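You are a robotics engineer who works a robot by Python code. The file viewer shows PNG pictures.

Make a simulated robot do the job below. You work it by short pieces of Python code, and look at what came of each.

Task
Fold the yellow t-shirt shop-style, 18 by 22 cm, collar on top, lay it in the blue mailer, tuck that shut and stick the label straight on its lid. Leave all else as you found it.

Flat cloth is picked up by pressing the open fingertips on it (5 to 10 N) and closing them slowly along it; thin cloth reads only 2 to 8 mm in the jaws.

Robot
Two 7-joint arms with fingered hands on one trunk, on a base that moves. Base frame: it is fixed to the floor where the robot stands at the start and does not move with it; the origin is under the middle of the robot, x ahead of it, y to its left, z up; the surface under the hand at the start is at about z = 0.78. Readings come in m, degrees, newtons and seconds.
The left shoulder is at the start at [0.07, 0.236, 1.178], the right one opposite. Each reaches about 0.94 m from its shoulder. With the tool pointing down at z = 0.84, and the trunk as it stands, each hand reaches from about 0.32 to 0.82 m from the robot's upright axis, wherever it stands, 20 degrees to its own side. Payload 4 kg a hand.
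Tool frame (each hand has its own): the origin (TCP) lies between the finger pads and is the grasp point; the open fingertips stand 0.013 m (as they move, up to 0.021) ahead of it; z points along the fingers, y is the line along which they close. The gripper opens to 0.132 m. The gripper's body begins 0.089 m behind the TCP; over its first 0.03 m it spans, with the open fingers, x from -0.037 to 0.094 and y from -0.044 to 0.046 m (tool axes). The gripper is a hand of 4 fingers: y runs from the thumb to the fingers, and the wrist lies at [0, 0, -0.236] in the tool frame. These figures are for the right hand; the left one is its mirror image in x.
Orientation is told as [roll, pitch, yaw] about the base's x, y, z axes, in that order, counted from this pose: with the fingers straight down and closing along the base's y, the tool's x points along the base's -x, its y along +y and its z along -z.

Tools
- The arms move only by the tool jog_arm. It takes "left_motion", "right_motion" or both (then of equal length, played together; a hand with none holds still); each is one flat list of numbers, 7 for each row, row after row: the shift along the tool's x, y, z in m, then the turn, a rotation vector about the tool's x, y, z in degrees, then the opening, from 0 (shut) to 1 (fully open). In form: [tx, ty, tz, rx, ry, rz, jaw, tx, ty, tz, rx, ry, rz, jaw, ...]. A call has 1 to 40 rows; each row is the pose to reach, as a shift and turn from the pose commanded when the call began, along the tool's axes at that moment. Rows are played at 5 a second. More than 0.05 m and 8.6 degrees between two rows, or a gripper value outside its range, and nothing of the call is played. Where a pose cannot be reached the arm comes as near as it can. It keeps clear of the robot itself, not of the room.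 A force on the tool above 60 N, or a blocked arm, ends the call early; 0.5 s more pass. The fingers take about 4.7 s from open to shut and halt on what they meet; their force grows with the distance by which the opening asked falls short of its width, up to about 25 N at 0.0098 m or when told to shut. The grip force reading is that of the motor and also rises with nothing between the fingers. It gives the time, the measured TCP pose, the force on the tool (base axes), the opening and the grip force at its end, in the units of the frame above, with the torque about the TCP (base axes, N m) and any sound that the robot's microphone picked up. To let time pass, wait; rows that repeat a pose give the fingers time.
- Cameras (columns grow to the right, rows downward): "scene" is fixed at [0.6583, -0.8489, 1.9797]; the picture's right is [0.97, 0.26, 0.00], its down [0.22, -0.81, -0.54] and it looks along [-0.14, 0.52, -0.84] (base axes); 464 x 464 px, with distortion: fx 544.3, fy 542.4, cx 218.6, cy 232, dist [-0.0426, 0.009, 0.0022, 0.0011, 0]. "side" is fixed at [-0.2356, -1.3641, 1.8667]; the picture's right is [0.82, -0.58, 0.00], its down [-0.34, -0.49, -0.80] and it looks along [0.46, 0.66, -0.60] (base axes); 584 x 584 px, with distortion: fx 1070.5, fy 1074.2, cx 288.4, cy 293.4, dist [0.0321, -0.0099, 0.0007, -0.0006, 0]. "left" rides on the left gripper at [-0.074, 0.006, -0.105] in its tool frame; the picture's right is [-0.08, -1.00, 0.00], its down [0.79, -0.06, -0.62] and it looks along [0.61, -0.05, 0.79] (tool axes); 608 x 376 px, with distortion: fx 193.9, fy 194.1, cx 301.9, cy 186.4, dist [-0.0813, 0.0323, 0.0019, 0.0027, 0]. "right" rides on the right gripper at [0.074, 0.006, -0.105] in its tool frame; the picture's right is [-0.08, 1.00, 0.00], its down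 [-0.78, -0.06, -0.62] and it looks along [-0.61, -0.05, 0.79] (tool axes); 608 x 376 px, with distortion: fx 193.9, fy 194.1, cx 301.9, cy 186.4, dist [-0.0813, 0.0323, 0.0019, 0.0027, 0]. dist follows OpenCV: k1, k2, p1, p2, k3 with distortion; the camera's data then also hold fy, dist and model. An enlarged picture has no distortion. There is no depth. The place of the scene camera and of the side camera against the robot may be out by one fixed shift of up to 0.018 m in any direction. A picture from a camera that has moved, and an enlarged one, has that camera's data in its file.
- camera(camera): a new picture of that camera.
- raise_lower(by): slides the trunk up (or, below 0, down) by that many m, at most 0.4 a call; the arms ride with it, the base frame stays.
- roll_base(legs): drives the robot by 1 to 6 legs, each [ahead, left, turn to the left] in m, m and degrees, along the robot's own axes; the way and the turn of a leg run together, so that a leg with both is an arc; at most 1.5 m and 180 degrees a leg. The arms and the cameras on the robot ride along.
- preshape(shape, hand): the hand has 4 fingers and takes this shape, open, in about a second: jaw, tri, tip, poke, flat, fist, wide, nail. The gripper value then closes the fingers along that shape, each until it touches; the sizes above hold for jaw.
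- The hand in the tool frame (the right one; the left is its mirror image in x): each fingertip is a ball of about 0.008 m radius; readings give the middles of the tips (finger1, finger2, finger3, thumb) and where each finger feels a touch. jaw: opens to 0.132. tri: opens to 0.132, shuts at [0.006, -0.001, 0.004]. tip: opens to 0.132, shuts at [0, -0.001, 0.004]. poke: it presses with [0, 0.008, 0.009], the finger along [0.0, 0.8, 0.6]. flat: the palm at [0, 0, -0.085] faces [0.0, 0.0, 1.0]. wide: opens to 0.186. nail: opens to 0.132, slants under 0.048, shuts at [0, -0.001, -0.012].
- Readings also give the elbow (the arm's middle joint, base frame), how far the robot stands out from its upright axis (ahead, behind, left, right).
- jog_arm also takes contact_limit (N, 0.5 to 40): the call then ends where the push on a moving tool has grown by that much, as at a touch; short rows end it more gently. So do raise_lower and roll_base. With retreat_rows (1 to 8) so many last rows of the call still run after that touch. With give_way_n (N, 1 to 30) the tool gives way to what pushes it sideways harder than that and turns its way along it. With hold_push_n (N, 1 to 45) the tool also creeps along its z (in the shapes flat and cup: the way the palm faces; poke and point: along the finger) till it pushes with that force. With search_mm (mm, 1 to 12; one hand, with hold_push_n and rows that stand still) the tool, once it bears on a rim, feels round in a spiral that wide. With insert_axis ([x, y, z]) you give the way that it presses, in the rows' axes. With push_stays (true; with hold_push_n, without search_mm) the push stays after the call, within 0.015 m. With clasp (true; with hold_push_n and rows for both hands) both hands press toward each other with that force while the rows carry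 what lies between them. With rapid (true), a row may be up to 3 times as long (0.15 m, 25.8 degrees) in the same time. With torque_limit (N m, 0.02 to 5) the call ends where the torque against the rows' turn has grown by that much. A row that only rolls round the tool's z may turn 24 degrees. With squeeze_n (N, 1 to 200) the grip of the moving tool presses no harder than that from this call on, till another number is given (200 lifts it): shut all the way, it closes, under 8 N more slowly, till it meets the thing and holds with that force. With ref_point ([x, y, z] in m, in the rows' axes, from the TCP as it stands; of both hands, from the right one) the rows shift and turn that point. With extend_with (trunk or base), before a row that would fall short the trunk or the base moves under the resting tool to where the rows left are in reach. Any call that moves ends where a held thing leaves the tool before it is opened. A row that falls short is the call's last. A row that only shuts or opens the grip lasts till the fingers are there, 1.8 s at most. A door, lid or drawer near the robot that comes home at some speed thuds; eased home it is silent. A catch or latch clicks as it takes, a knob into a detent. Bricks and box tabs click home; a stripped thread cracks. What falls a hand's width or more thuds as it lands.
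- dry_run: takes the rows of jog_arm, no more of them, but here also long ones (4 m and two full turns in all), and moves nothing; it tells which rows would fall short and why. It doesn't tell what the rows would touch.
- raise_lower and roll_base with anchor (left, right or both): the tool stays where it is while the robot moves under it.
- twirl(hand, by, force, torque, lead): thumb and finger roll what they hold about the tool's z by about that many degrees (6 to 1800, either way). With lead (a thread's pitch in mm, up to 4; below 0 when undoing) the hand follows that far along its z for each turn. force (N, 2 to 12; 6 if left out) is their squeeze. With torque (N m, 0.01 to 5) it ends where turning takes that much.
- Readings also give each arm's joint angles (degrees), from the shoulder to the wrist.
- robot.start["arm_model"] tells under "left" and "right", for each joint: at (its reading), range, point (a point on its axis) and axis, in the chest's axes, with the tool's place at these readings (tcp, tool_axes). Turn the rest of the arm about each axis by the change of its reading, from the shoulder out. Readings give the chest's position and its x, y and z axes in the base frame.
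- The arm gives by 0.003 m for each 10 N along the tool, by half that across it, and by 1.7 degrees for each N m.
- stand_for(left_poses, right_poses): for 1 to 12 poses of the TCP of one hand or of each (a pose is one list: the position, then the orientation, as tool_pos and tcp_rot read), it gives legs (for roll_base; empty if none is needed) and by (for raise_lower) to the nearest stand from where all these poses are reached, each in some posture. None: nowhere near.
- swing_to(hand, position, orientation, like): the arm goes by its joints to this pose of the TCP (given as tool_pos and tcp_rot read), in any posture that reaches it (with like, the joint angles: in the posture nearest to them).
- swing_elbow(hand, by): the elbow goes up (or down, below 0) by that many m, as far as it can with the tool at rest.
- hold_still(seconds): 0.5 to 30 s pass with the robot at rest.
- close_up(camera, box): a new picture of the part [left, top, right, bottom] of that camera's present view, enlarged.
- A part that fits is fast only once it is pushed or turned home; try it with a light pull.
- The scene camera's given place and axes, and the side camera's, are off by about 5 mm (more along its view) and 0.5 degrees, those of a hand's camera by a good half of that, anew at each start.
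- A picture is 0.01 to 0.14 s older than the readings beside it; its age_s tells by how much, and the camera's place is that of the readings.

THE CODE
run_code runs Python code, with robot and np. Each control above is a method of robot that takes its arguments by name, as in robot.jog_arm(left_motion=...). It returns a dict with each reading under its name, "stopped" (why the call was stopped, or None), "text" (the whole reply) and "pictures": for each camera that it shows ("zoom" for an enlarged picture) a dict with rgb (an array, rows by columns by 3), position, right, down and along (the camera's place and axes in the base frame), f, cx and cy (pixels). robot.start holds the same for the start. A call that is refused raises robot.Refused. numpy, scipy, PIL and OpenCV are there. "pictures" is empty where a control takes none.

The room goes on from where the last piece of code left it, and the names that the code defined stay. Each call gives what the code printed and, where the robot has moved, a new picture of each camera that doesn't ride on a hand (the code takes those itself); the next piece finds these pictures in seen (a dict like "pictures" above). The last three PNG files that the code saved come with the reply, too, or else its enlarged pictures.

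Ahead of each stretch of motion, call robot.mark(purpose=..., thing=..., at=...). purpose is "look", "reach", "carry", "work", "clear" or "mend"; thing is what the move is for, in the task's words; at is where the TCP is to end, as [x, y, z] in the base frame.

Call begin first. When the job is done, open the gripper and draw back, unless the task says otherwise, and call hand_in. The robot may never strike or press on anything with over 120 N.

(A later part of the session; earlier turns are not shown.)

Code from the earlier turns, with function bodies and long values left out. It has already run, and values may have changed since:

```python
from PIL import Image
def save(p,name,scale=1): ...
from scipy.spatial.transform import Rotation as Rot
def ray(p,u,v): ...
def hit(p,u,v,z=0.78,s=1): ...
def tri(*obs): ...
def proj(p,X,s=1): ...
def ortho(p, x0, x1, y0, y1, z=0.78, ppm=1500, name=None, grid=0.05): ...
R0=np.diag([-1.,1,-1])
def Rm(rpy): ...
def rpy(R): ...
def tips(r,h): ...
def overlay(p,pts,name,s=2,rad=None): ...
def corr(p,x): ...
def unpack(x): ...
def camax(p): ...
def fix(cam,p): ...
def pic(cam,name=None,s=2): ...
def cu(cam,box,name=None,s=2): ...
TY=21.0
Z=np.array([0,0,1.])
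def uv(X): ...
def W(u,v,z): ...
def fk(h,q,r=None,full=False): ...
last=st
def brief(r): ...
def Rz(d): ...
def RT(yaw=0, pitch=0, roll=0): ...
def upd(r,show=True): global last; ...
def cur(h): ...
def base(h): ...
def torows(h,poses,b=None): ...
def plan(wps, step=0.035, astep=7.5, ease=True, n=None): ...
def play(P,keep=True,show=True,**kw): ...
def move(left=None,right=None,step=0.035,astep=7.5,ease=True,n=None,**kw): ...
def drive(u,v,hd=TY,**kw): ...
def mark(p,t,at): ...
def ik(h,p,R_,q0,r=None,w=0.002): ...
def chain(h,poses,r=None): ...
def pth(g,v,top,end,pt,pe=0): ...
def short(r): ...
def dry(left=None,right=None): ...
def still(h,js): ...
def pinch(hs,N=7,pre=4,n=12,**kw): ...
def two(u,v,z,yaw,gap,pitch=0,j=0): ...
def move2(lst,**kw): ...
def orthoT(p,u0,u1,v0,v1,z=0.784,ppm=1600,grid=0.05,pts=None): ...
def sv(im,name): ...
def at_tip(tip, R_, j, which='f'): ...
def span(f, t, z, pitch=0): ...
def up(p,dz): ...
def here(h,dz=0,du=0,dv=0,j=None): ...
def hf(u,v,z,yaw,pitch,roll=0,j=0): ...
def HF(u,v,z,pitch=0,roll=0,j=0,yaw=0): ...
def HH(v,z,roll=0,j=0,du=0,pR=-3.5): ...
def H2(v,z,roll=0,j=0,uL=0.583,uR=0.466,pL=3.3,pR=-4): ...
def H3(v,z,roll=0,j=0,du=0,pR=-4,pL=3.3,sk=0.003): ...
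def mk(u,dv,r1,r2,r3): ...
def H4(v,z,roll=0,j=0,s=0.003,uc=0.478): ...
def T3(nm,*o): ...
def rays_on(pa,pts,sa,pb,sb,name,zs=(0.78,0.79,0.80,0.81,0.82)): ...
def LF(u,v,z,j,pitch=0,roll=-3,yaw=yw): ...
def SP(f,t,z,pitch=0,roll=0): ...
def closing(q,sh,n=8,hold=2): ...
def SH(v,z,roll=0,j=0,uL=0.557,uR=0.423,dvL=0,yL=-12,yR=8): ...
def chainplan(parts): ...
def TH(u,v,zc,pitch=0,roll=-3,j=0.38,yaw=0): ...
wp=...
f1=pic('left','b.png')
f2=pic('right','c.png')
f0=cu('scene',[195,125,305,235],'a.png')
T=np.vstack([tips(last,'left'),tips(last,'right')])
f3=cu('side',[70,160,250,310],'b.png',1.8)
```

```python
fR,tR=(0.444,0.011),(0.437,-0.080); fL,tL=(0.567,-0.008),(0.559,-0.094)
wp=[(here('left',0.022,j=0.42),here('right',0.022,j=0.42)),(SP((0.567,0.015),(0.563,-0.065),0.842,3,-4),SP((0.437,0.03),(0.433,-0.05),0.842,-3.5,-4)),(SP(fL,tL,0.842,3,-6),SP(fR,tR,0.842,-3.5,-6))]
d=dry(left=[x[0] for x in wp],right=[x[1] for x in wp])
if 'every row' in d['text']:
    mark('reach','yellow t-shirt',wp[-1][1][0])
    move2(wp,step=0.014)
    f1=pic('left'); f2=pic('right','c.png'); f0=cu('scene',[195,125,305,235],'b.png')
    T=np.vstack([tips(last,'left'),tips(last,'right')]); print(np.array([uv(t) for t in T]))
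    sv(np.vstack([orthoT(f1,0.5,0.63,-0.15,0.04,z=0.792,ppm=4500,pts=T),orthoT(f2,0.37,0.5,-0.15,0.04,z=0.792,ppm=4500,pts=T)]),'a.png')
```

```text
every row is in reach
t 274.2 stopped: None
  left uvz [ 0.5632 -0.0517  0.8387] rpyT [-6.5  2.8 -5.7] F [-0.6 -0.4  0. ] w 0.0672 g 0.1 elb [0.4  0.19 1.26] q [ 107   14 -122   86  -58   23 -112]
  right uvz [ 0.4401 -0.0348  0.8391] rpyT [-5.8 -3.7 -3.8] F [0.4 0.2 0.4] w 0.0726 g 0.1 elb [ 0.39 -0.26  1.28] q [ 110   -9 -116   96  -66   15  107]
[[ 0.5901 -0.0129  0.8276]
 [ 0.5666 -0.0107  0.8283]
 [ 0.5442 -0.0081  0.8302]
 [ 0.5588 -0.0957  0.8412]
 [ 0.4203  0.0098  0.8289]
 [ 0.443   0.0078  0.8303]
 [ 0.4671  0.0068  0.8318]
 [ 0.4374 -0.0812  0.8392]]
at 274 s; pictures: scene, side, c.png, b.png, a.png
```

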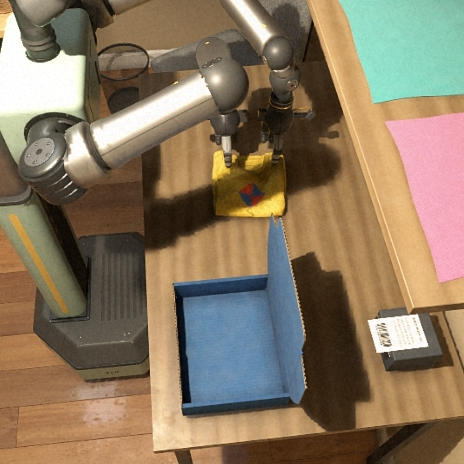

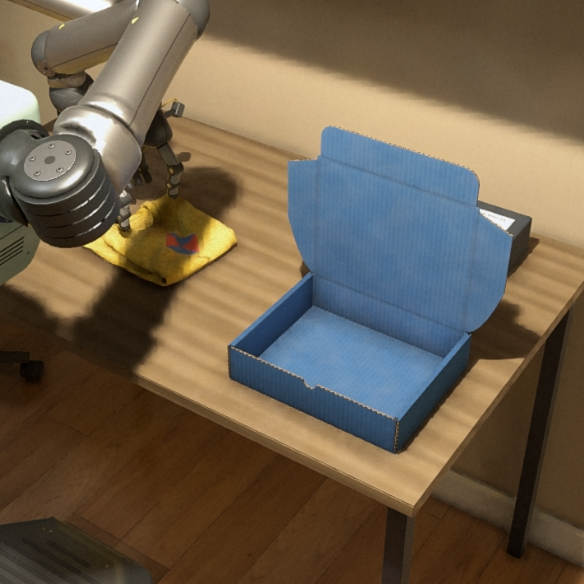

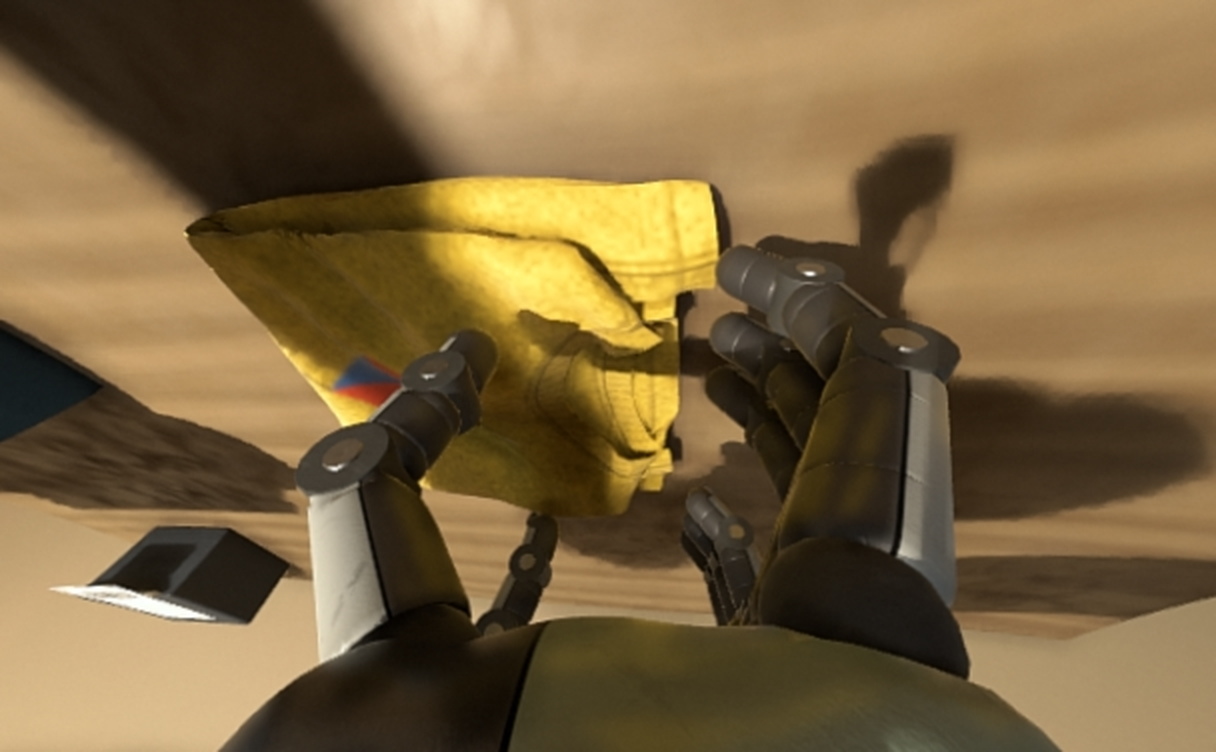

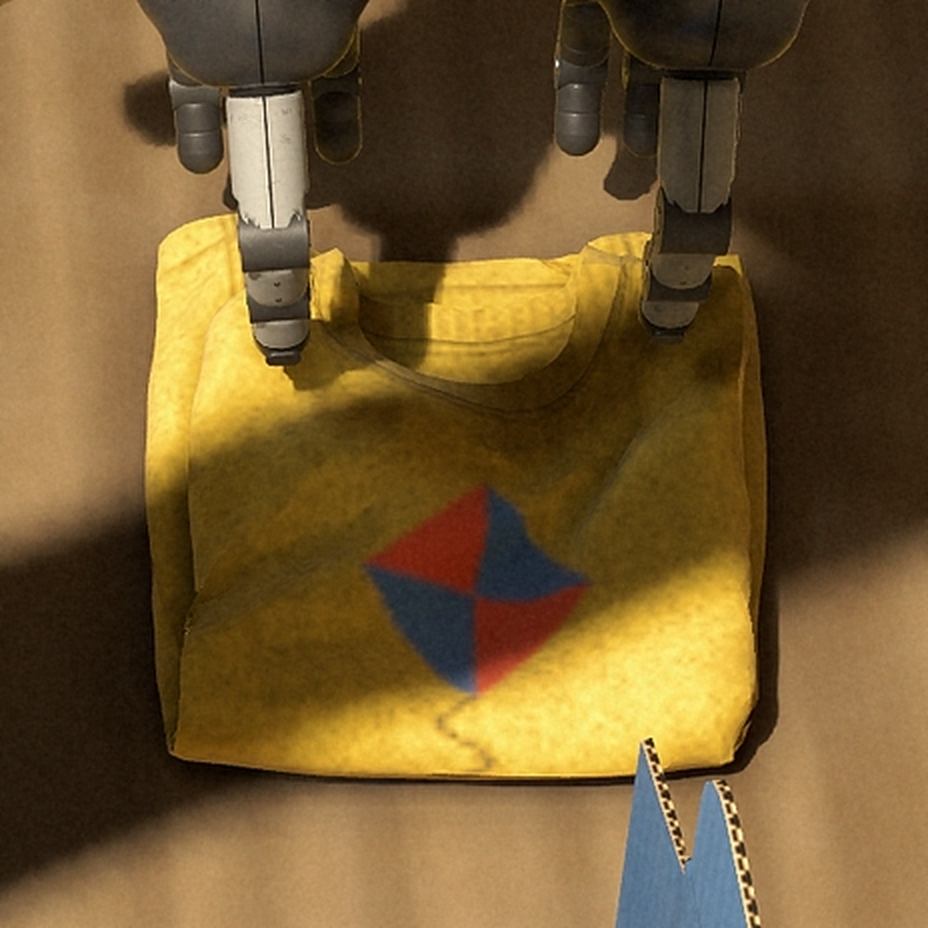

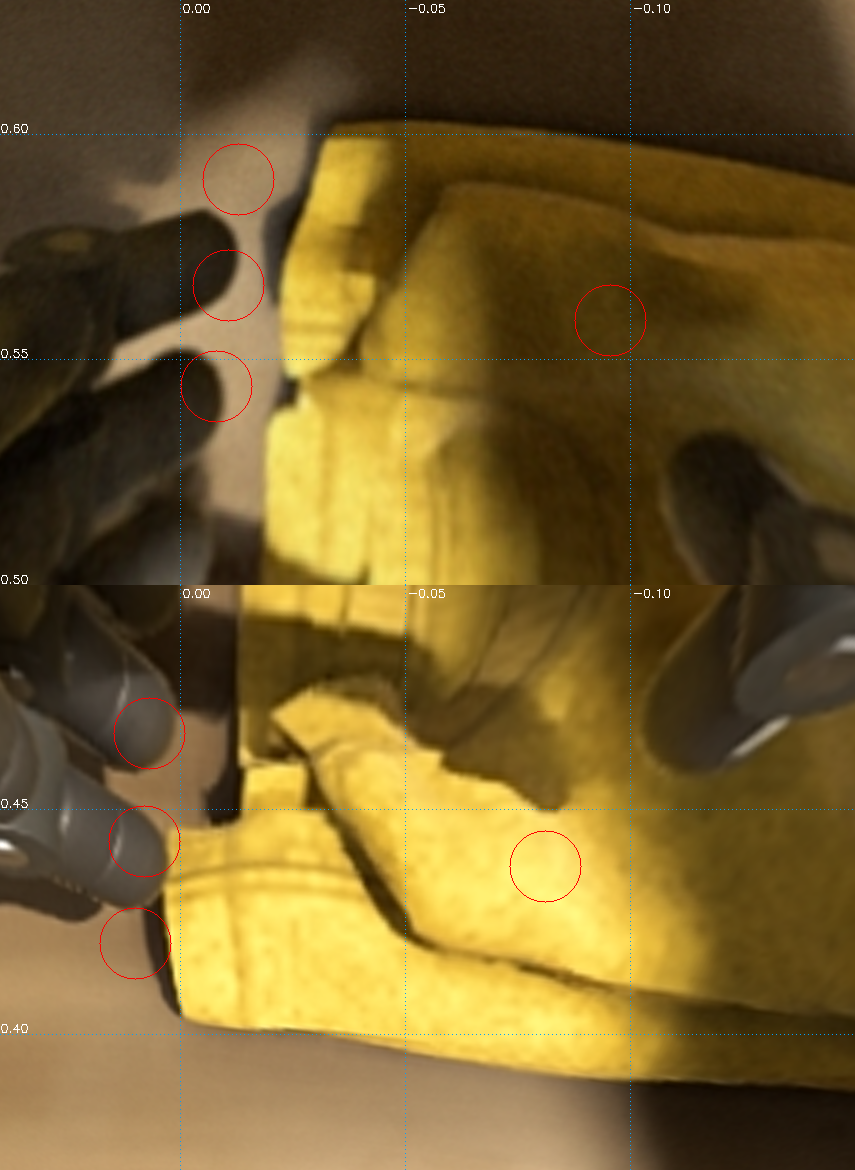

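```python
ps=pic('scene','s.png',2); pd=pic('side','d.png',1.5)
pl=pic('left',None); pr=pic('right',None)
im=np.vstack([pl['rgb'],pr['rgb']]).astype(np.uint8)
Image.fromarray(im).resize((int(608*1.6),int(752*1.6)),Image.LANCZOS).save('h.png')
for h in('left','right'): print(h,uv(cur(h)[0]),[uv(t).round(3) for t in tips(last,h)])
```

```text
left [ 0.5632 -0.0517  0.8387] [array([ 0.59 , -0.013,  0.828]), array([ 0.567, -0.011,  0.828]), array([ 0.544, -0.008,  0.83 ]), array([ 0.559, -0.096,  0.841])]
right [ 0.4401 -0.0348  0.8391] [array([0.42 , 0.01 , 0.829]), array([0.443, 0.008, 0.83 ]), array([0.467, 0.007, 0.832]), array([ 0.437, -0.081,  0.839])]
at 274 s; pictures: s.png, d.png, h.png
```

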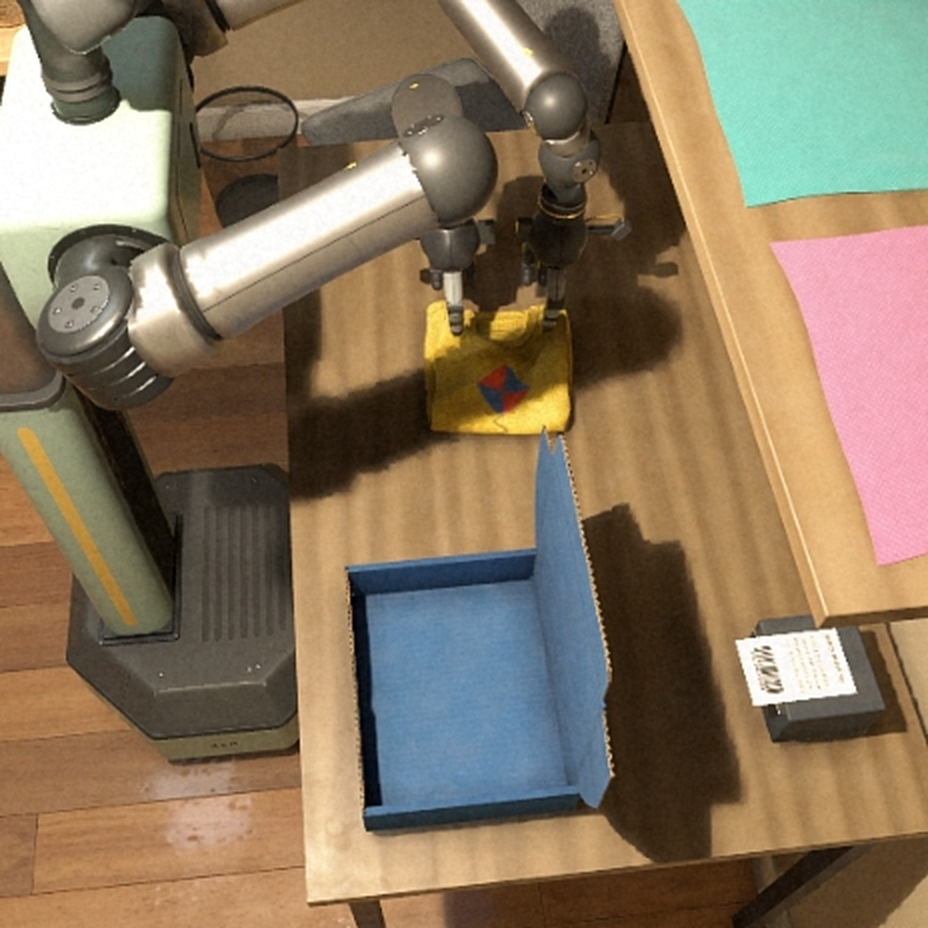

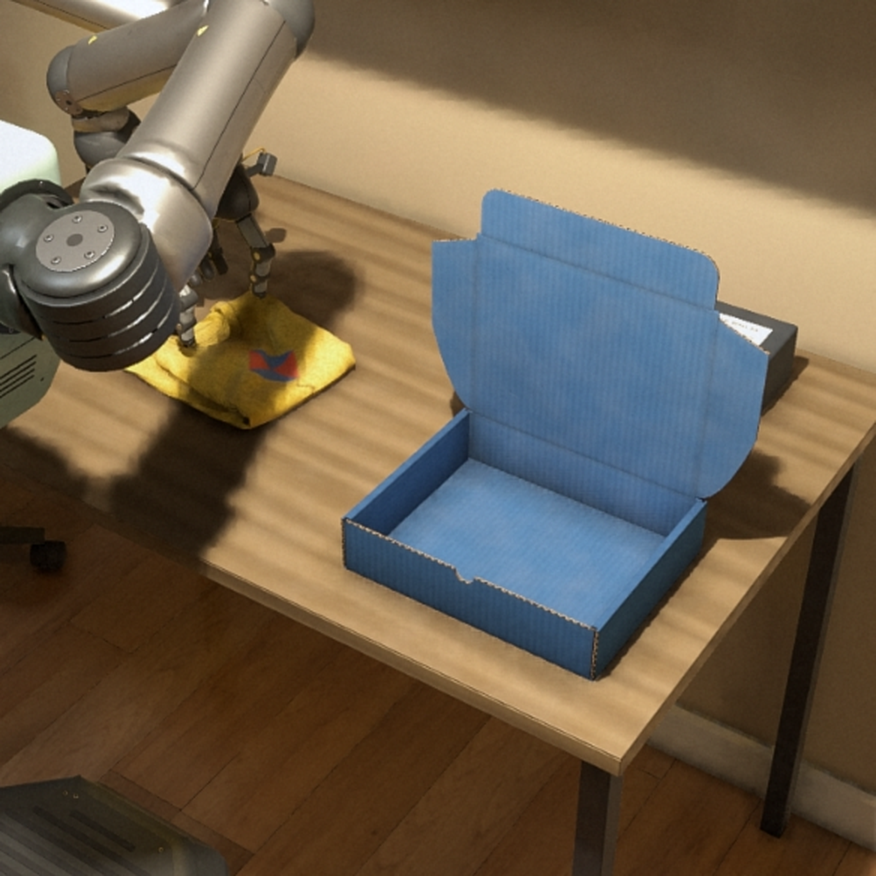

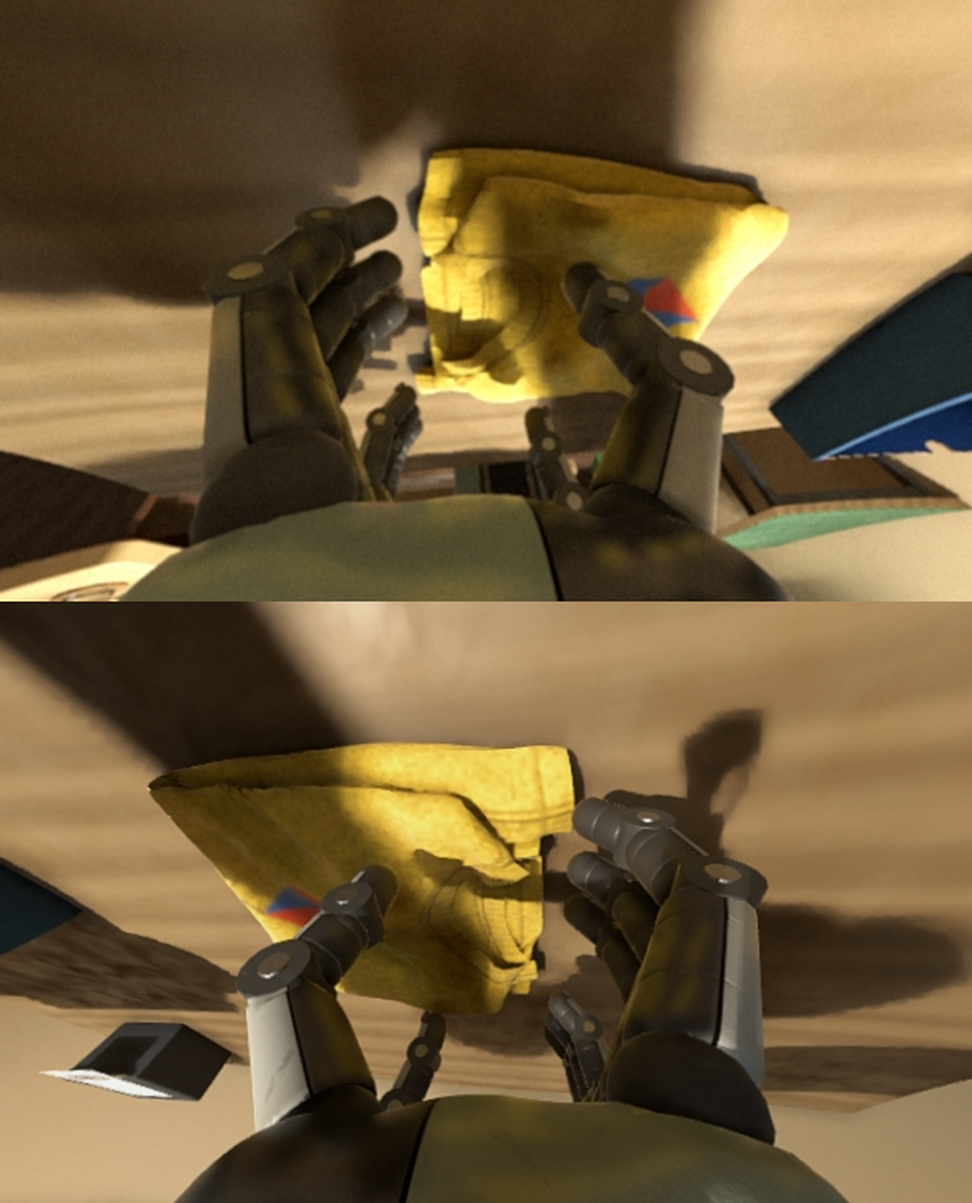

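```python
pts=np.vstack([tips(last,'left'),tips(last,'right')])
pz=cu('scene',[200,140,300,230],'z.png',2)
g1=orthoT(pl,0.34,0.66,-0.27,0.06,0.79,1500,pts=pts); g2=orthoT(pr,0.34,0.66,-0.27,0.06,0.79,1500,pts=pts); g3=orthoT(pz,0.34,0.66,-0.27,0.06,0.79,1500,pts=pts)
sv(np.hstack([g1,g2,g3]),'o.png')
print(last['text'])
```

```text
clock: 274.2
left_tool_pos: [0.5443, 0.1536, 0.8387]
left_tcp_rot: [-6.5, 2.8, 15.3]
left_contact_force: [-0.4, -0.6, 0.0]
left_wrist_torque: [0.09, -0.07, 0.02]
left_gripper_width: 0.0672
left_gripper_force: 0.1
left_shape: jaw
left_fingertips: [[-0.0234, 0.0421, 0.0052], [0.0002, 0.042, 0.0057], [0.0228, 0.0423, 0.0049], [0.0001, -0.0443, 0.0025]]
left_joint angles: [106.6, 14.4, -121.8, 86.2, -58.2, 22.7, -112.2]
left_elbow: [0.3098, 0.321, 1.26]
right_tool_pos: [0.4233, 0.1252, 0.8391]
right_tcp_rot: [-5.8, -3.7, 17.2]
right_contact_force: [0.3, 0.3, 0.4]
right_wrist_torque: [-0.04, 0.07, 0.0]
right_gripper_width: 0.0726
right_gripper_force: 0.1
right_shape: jaw
right_fingertips: [[0.0233, 0.0439, 0.0043], [0.0005, 0.0434, 0.0044], [-0.0237, 0.044, 0.0044], [-0.0004, -0.0462, 0.0046]]
right_joint angles: [109.8, -9.4, -115.8, 95.9, -66.1, 14.6, 107.4]
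right_elbow: [0.4591, -0.1001, 1.2789]
left joints allow a turn about the tool's z of: [70.0, -290.0]
right joints allow a turn about the tool's z of: [70.0, -130.0]
trunk travel left (down, up): [-0.657, 0.283]
robot x, y, heading: [0.0405, -0.0996, 20.8]
stands out: [0.67, 0.29, 0.38, 0.3]
chest position: [0.0426, -0.097, 1.1773]
chest axes: [[0.9341, 0.3571, -0.004], [-0.3571, 0.9341, -0.0008], [0.0035, 0.0022, 1.0]]
at 274 s; pictures: z.png, o.png
```

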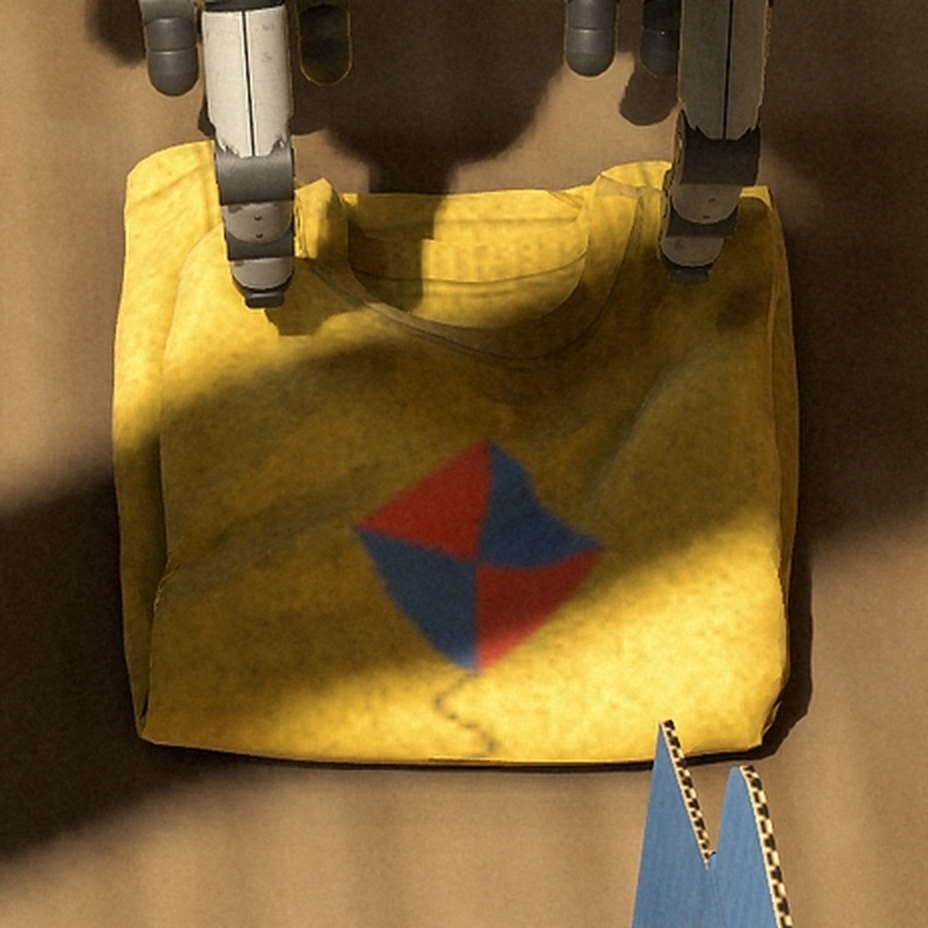

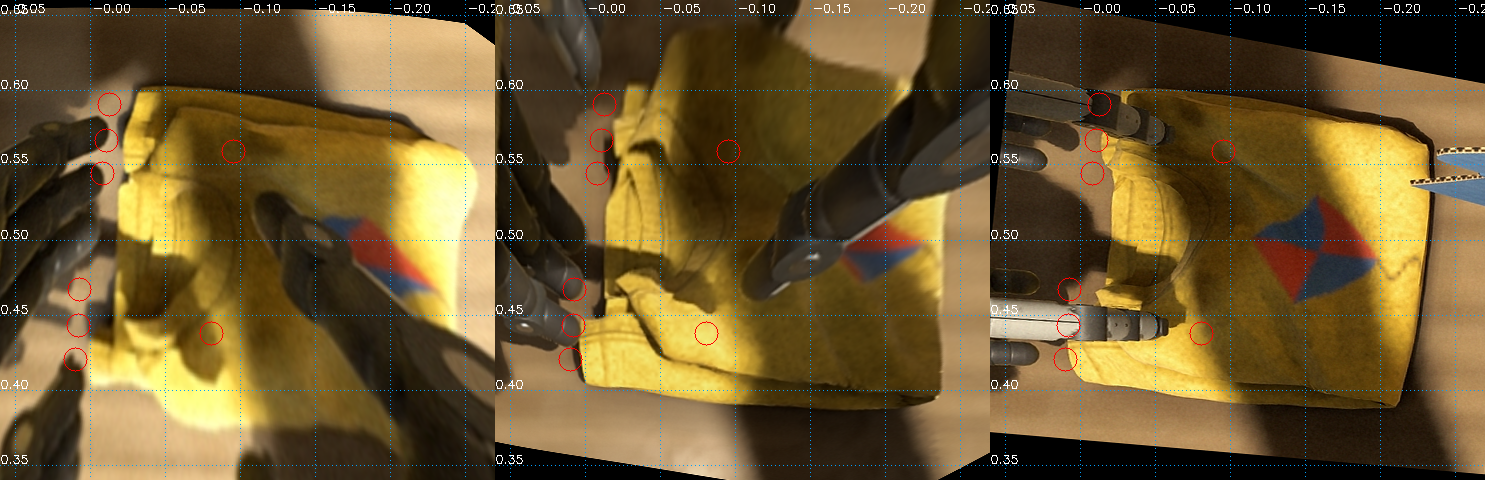

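```python
fL,tL=(0.567,-0.006),(0.559,-0.094); fR,tR=(0.444,0.016),(0.437,-0.079)
qL=SP(fL,tL,0.808,3,-6); qR=SP(fR,tR,0.809,-3.5,-6)
mark('reach','yellow t-shirt',qR[0])
move(left=[qL],right=[qR],step=0.012)
for h in('left','right'): print(h,uv(cur(h)[0]),[uv(t).round(3) for t in tips(last,h)])
pl=pic('left',None); pr=pic('right',None)
im=np.vstack([pl['rgb'],pr['rgb']]).astype(np.uint8)
Image.fromarray(im).resize((int(608*1.6),int(752*1.6)),Image.LANCZOS).save('h.png')
pz=cu('scene',[200,140,300,230],'z.png',2)
```

```text
t 275.6 stopped: None
  left uvz [ 0.5633 -0.0501  0.8042] rpyT [-6.5  2.8 -5.7] F [-0.8 -0.4  0.2] w 0.0686 g 0.1 elb [0.41 0.19 1.24] q [ 103   14 -123   85  -56   20 -113]
  right uvz [ 0.4401 -0.032   0.8058] rpyT [-5.8 -3.8 -3.8] F [ 0.3 -0.   0.4] w 0.0764 g 0.2 elb [ 0.4  -0.25  1.26] q [ 107  -11 -119   94  -64   12  107]
left [ 0.5633 -0.0501  0.8042] [array([ 0.589, -0.01 ,  0.793]), array([ 0.567, -0.008,  0.794]), array([ 0.544, -0.006,  0.795]), array([ 0.559, -0.094,  0.807])]
right [ 0.4401 -0.032   0.8058] [array([0.421, 0.015, 0.795]), array([0.443, 0.014, 0.796]), array([0.467, 0.011, 0.798]), array([ 0.437, -0.08 ,  0.806])]
at 276 s; pictures: scene, side, h.png, z.png
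```

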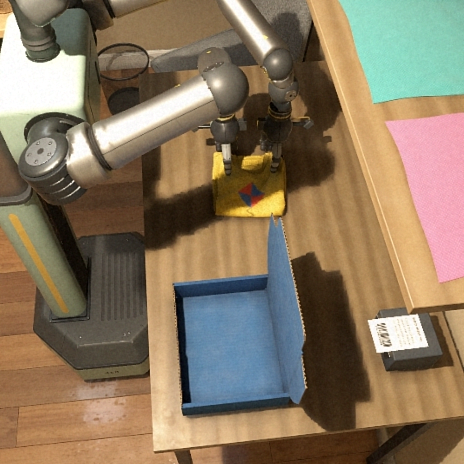

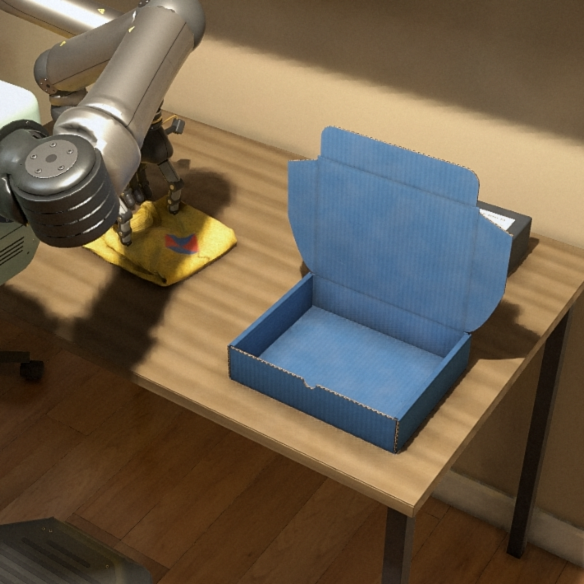

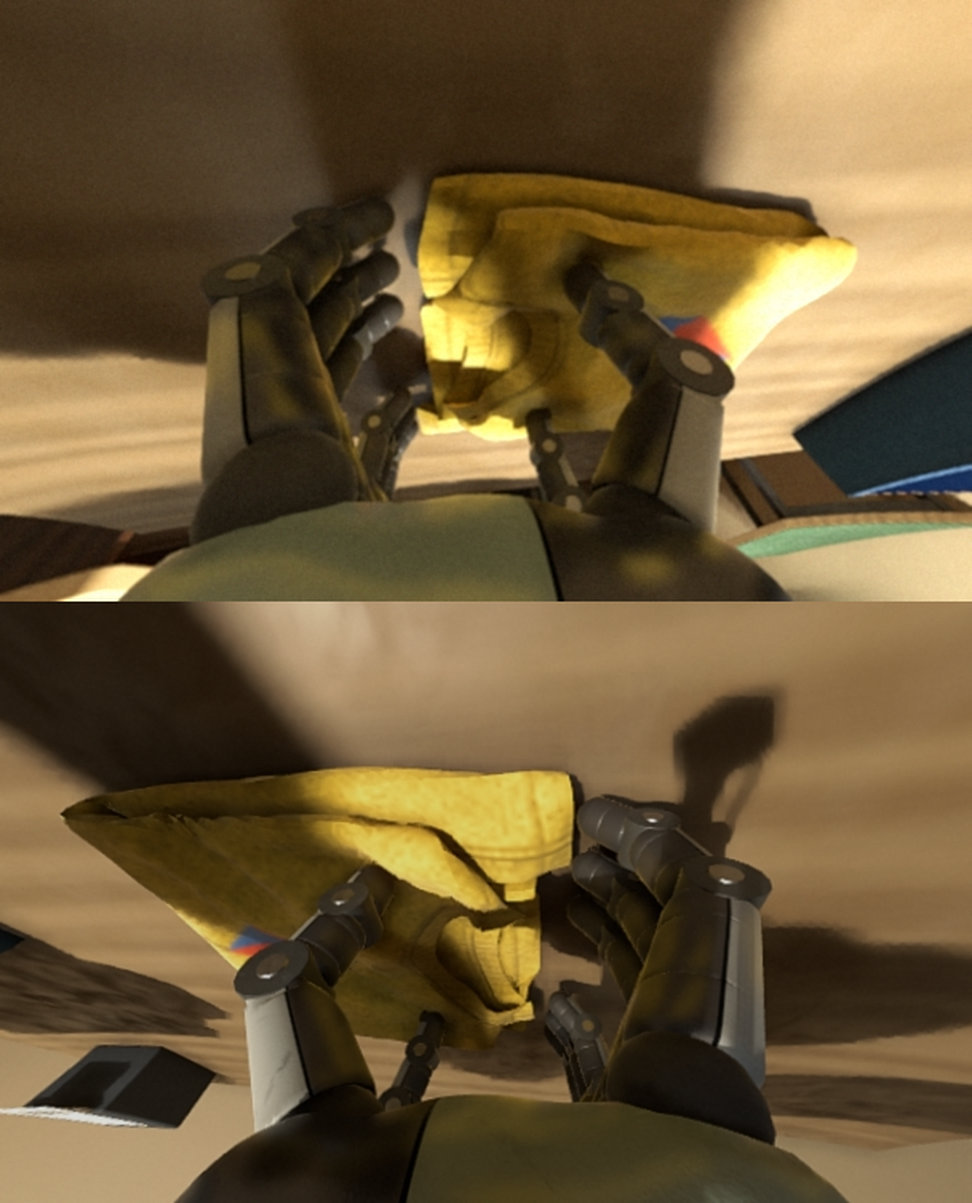

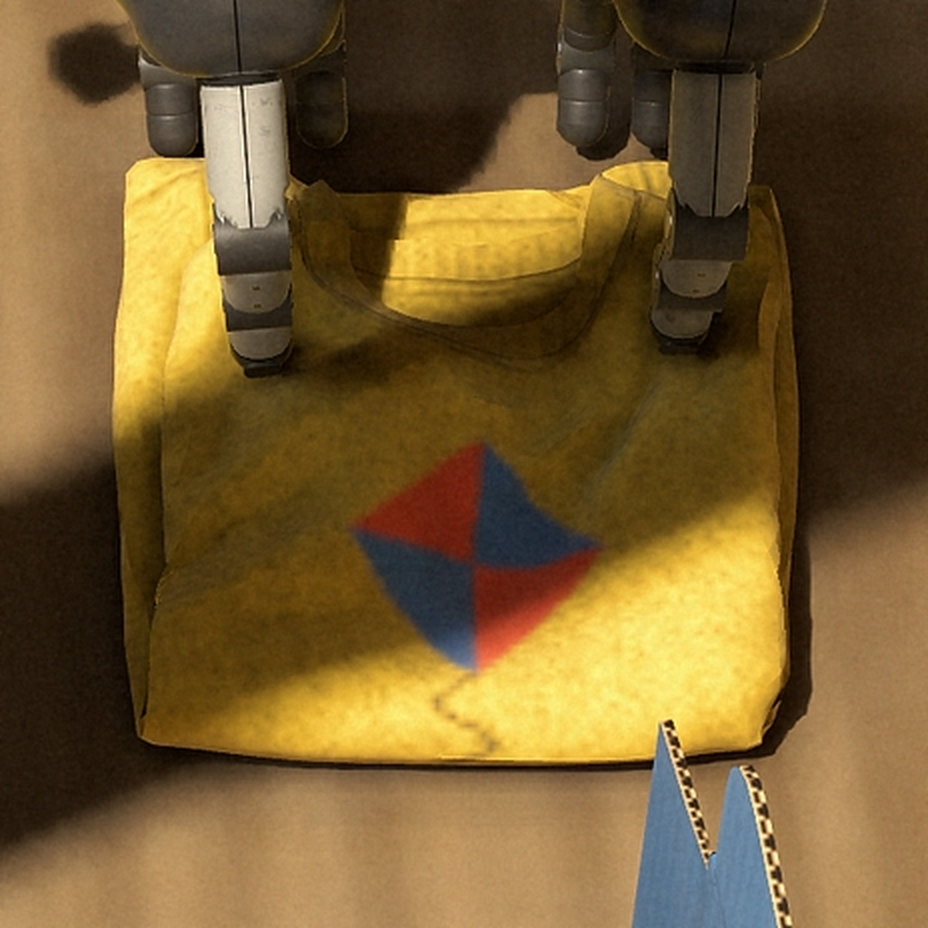

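```python
mark('work','yellow t-shirt',cur('right')[0]-Z*0.008)
pinch(['left','right'],N=6,pre=4,n=11,squeeze_n=13)
for h in('left','right'): print(h,uv(cur(h)[0]),[uv(t).round(3) for t in tips(last,h)])
pl=pic('left',None); pr=pic('right',None)
im=np.vstack([pl['rgb'],pr['rgb']]).astype(np.uint8)
Image.fromarray(im).resize((int(608*1.6),int(752*1.6)),Image.LANCZOS).save('h.png')
pz=cu('scene',[200,140,300,230],'z.png',2)
```

```text
t 283.4 stopped: None
  left uvz [ 0.5621 -0.0531  0.7946] rpyT [-6.7  2.7 -5.7] F [-1.1 -1.8  7.5] w 0.0135 g 13.1 elb [0.41 0.18 1.23] q [ 102   13 -123   84  -55   20 -113]
  right uvz [ 0.4404 -0.034   0.7975] rpyT [-6.3 -4.  -3.8] F [ 0.4 -1.5  8.1] w 0.0135 g 14.0 elb [ 0.4  -0.24  1.25] q [ 106  -12 -120   93  -64   12  107]
left [ 0.5621 -0.0531  0.7946] [array([ 0.585, -0.044,  0.789]), array([ 0.563, -0.039,  0.788]), array([ 0.541, -0.042,  0.792]), array([ 0.561, -0.064,  0.794])]
right [ 0.4404 -0.034   0.7975] [array([ 0.419, -0.022,  0.791]), array([ 0.442, -0.021,  0.791]), array([ 0.464, -0.026,  0.795]), array([ 0.44 , -0.044,  0.797])]
at 283 s; pictures: scene, side, h.png, z.png
```

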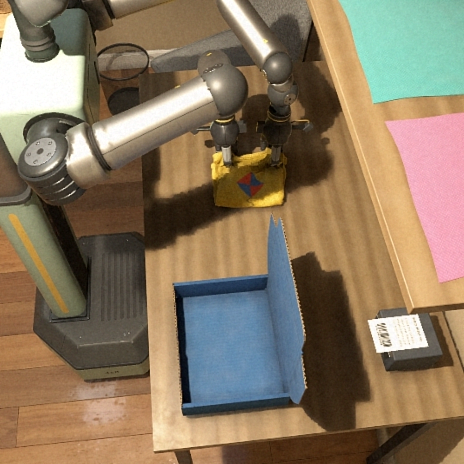

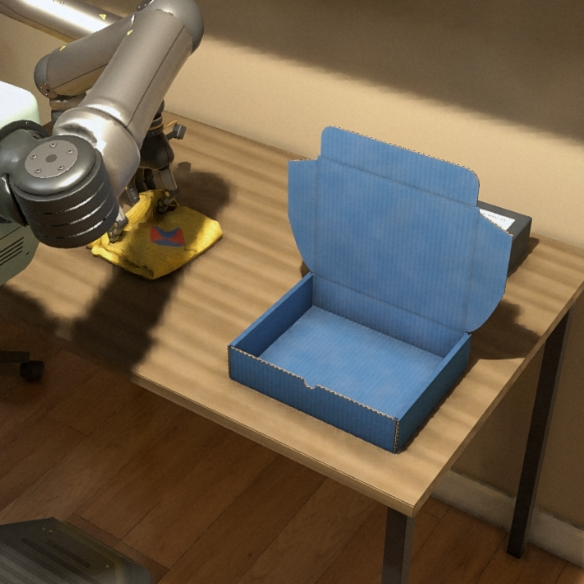

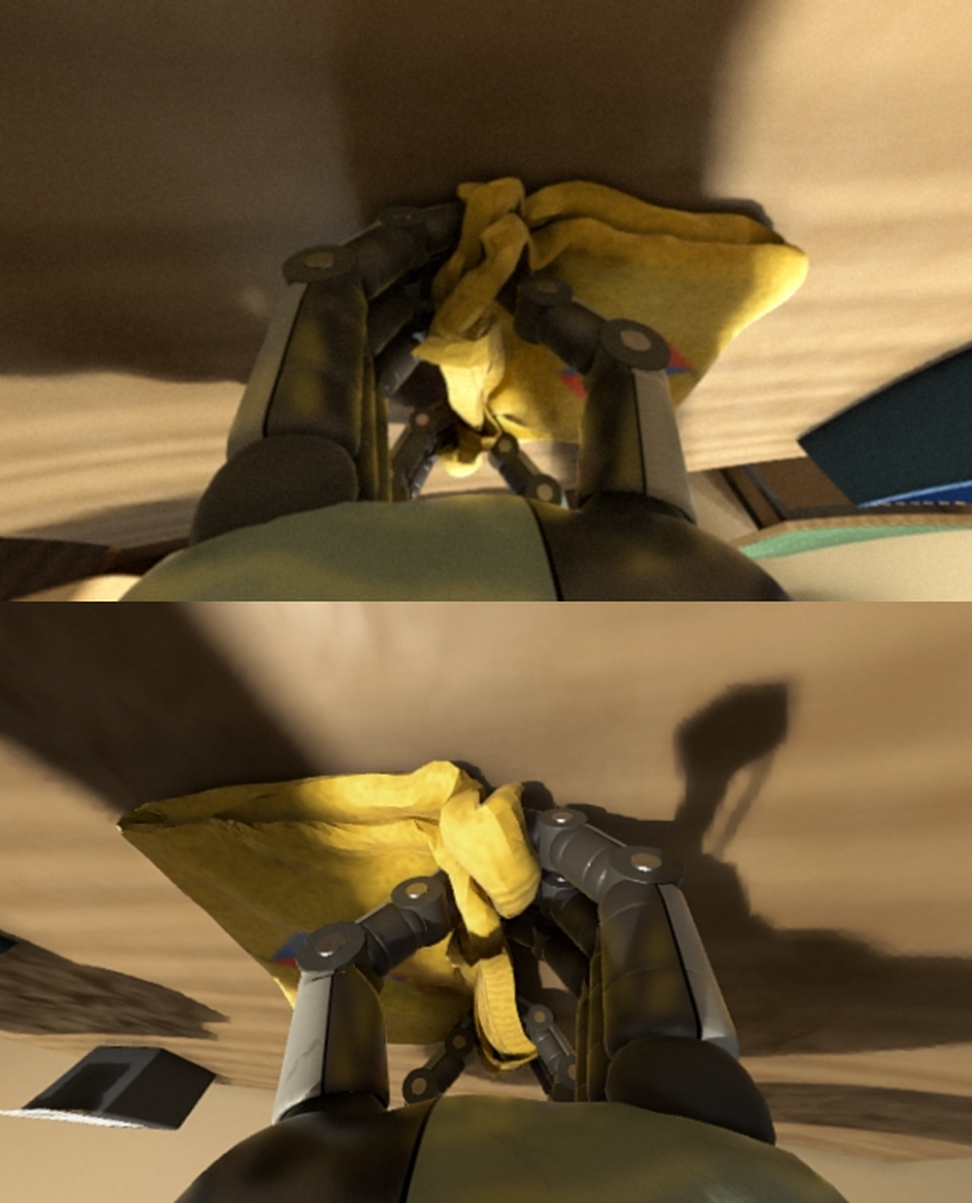

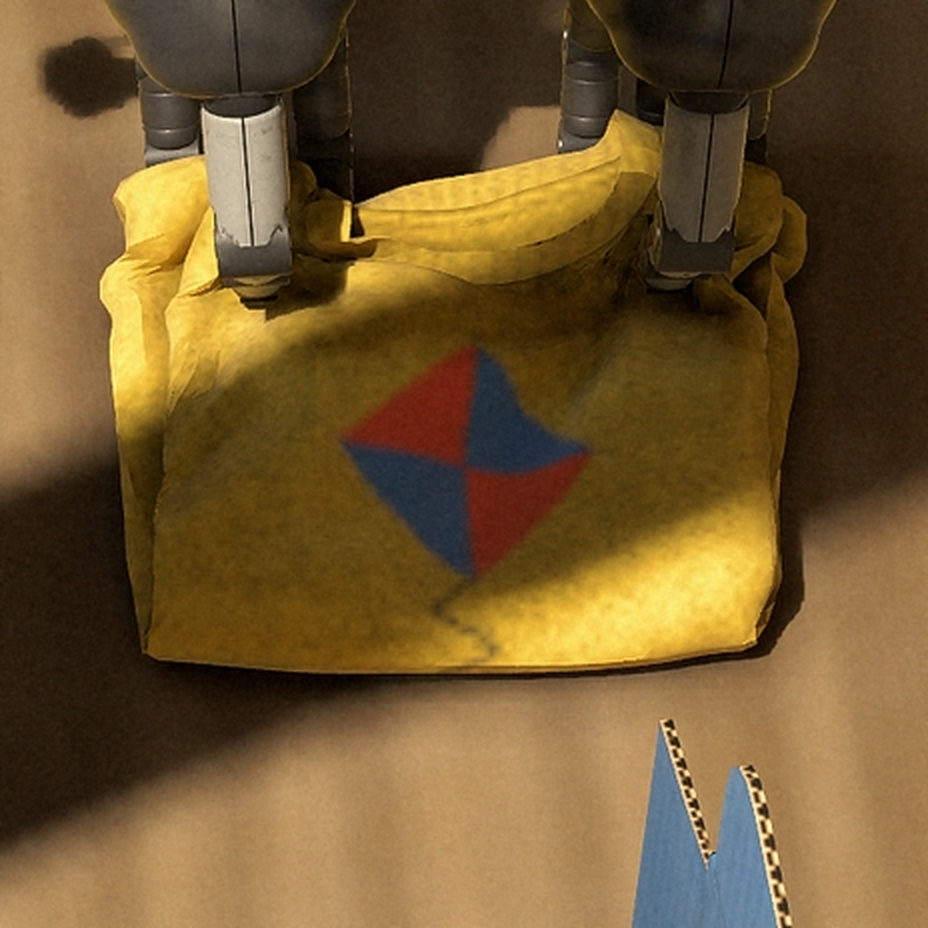

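```python
def RB(pitch,roll,yaw=0):
    # twist about the closing axis first, then roll about u
    return Rz(TY)@Rot.from_euler('zyx',[yaw,pitch,roll],degrees=True).as_matrix()@R0
def BX(v,z,roll,j=0,uf=0.443,un=0.325,pf=-29,pn=-33,du=0,dv=0,dzn=0):
    return (W(uf+du,v+dv,z),RB(pf,roll),j),(W(un+du,v+dv,z+dzn),RB(pn,roll),j)
def envel(q,h):
    s=1 if h=='right' else -1
    P=[[s*x,y,z] for x in(-0.037,0.094) for y in((-0.044,0.046) if x<0 else(-0.015,0.025)) for z in(-0.089,-0.125)]
    return np.array([uv(q[0]+q[1]@np.array(p)) for p in P])
path=[(-0.672,1.03,-8),(-0.668,0.95,-15),(-0.61,0.897,-25),(-0.555,0.857,-35),(-0.49,0.875,-40),(-0.45,0.93,-35)]
for v,z,r in path:
    l,rr=BX(v,z,r); print(v,z,r,'L umax %.3f'%envel(l,'left')[:,0].max(),'R zmin %.3f'%envel(rr,'right')[:,2].min(),'L zmin %.3f'%envel(l,'left')[:,2].min())
b0=uv([*last['robot x, y, heading'][:2],0])
for ub,vb in[(-0.10,-0.52),(-0.14,-0.52),(-0.14,-0.56),(-0.14,-0.48),(-0.18,-0.52)]:
    du,dv=b0[0]-ub,b0[1]-vb
    seq=[(here('left',0.2),here('right',0.2)),BX(-0.5,1.04,-6,du=du,dv=dv)]+[BX(v,z,r,du=du,dv=dv) for v,z,r in path]
    print(ub,vb); d=dry([s[0] for s in seq],[s[1] for s in seq])
```

```text
-0.672 1.03 -8 L umax 0.482 R zmin 1.050 L zmin 1.083
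-0.668 0.95 -15 L umax 0.482 R zmin 0.966 L zmin 0.996
-0.61 0.897 -25 L umax 0.482 R zmin 0.908 L zmin 0.932
-0.555 0.857 -35 L umax 0.482 R zmin 0.862 L zmin 0.880
-0.49 0.875 -40 L umax 0.482 R zmin 0.877 L zmin 0.891
-0.45 0.93 -35 L umax 0.482 R zmin 0.935 L zmin 0.953
-0.1 -0.52
    left hand would fall short: row 4 (row 4: the arm would meet the other arm; short by 0.023 m and 2.0 degrees; the last pose is in reach with the trunk moved by 0.1 m; with extend_with the robot looks for a place from which the row | right hand would fall short: row 3, 4, 6, 7, 8 (row 3: joint 4, 5 at its end (1 is at the shoulder); short by 0.038 m and 0.0 degrees; the last pose is in reach with the trunk moved by 0.25 m; with extend_with the robot looks for 
-0.14 -0.52
    right hand would fall short: row 6, 7, 8 (row 6: the arm would meet the robot's body; short by 0.018 m and 3.0 degrees; the last pose is in reach with the trunk moved by 0.25 m; with extend_with the robot looks for a place from wh
-0.14 -0.56
    right hand would fall short: row 6, 7, 8 (row 6: the arm would meet the robot's body; short by 0.045 m and 7.0 degrees; the last pose is in reach with the trunk moved by 0.2 m; with extend_with the robot looks for a place from whi
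-0.14 -0.48
    right hand would fall short: row 7, 8 (row 7: the arm would meet the robot's body; short by 0.067 m and 5.0 degrees; the last pose is in reach with the trunk moved by 0.25 m; with extend_with the robot looks for a place from which
-0.18 -0.52
    right hand would fall short: row 6, 7, 8 (row 6: the arm would meet the robot's body; short by 0.01 m and 1.0 degrees; the last pose is in reach with the trunk moved by 0.2 m; with extend_with the robot looks for a place from whic
at 283 s; pictures: scene, side
```

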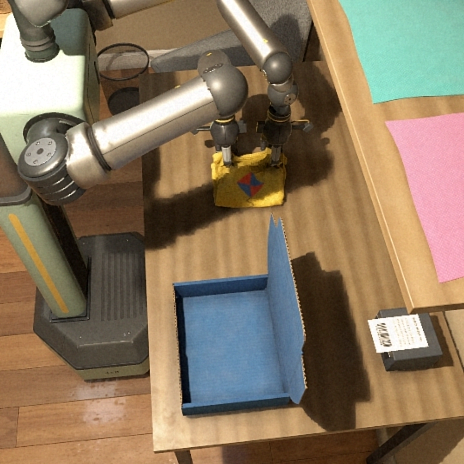

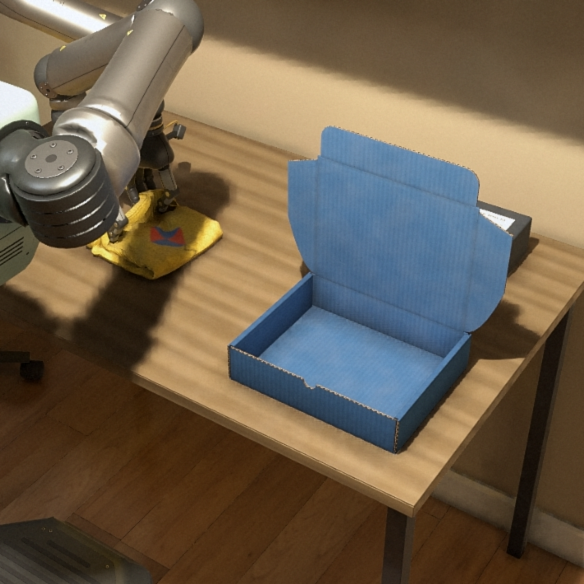

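```python
import re
def dq(l,r_):
    d=robot.dry_run(**{h+'_motion':torows(h,x) for h,x in(('left',l),('right',r_)) if x}); t=d['text']
    if 'every row' in t: return 'ok'
    return ' | '.join(m.group(0)[:150] for m in re.finditer(r'(left|right) hand would fall short: [^;]*;[^;]*',t))
for rl in(1.0,0.7):
  for ub,vb,dz in[(-0.14,-0.50,0),(-0.18,-0.48,0),(-0.22,-0.50,0),(-0.22,-0.46,0),(-0.14,-0.50,0.1),(-0.18,-0.50,0.1),(-0.14,-0.50,0.18)]:
    du,dv=b0[0]-ub,b0[1]-vb
    seq=[(here('left',0.2-dz),here('right',0.2-dz)),BX(-0.5,1.04-dz,-6,du=du,dv=dv)]+[BX(v,z-dz,r*rl,du=du,dv=dv) for v,z,r in path]
    print(rl,ub,vb,dz,dq([s[0] for s in seq],[s[1] for s in seq]))
```

```text
1.0 -0.14 -0.5 0 right hand would fall short: row 6, 7, 8 (row 6: the arm would meet the robot's body; short by 0.01 m and 1.0 degrees
1.0 -0.18 -0.48 0 right hand would fall short: row 7, 8 (row 7: the arm would meet the robot's body; short by 0.045 m and 4.0 degrees
1.0 -0.22 -0.5 0 right hand would fall short: row 7, 8 (row 7: the arm would meet the robot's body; short by 0.045 m and 4.0 degrees
1.0 -0.22 -0.46 0 left hand would fall short: row 3 (row 3: the arm would meet the robot's body; short by 0.021 m and 0.0 degrees | right hand would fall short: row 7, 8 (row 7: the arm would meet the robot's body; short by 0.018 m and 1.0 degrees
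1.0 -0.14 -0.5 0.1 right hand would fall short: row 6, 7, 8 (row 6: joint 2, 5 at its end (1 is at the shoulder); short by 0.009 m and 2.0 degrees
1.0 -0.18 -0.5 0.1 right hand would fall short: row 7, 8 (row 7: joint 2, 5 at its end (1 is at the shoulder); short by 0.061 m and 5.0 degrees
1.0 -0.14 -0.5 0.18 right hand would fall short: row 6, 7, 8 (row 6: joint 2, 5 at its end (1 is at the shoulder); short by 0.009 m and 1.0 degrees
0.7 -0.14 -0.5 0 right hand would fall short: row 7, 8 (row 7: the arm would meet the robot's body; short by 0.022 m and 1.0 degrees
0.7 -0.18 -0.48 0 ok
0.7 -0.22 -0.5 0 ok
0.7 -0.22 -0.46 0 left hand would fall short: row 3 (row 3: the arm would meet the robot's body; short by 0.032 m and 0.0 degrees
0.7 -0.14 -0.5 0.1 right hand would fall short: row 7, 8 (row 7: joint 2, 5 at its end (1 is at the shoulder); short by 0.019 m and 1.0 degrees
0.7 -0.18 -0.5 0.1 right hand would fall short: row 8 (row 8: joint 2, 5 at its end (1 is at the shoulder); short by 0.024 m and 1.0 degrees
0.7 -0.14 -0.5 0.18 right hand would fall short: row 7, 8 (row 7: joint 2, 5 at its end (1 is at the shoulder); short by 0.018 m and 1.0 degrees
at 283 s; pictures: scene, side
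```

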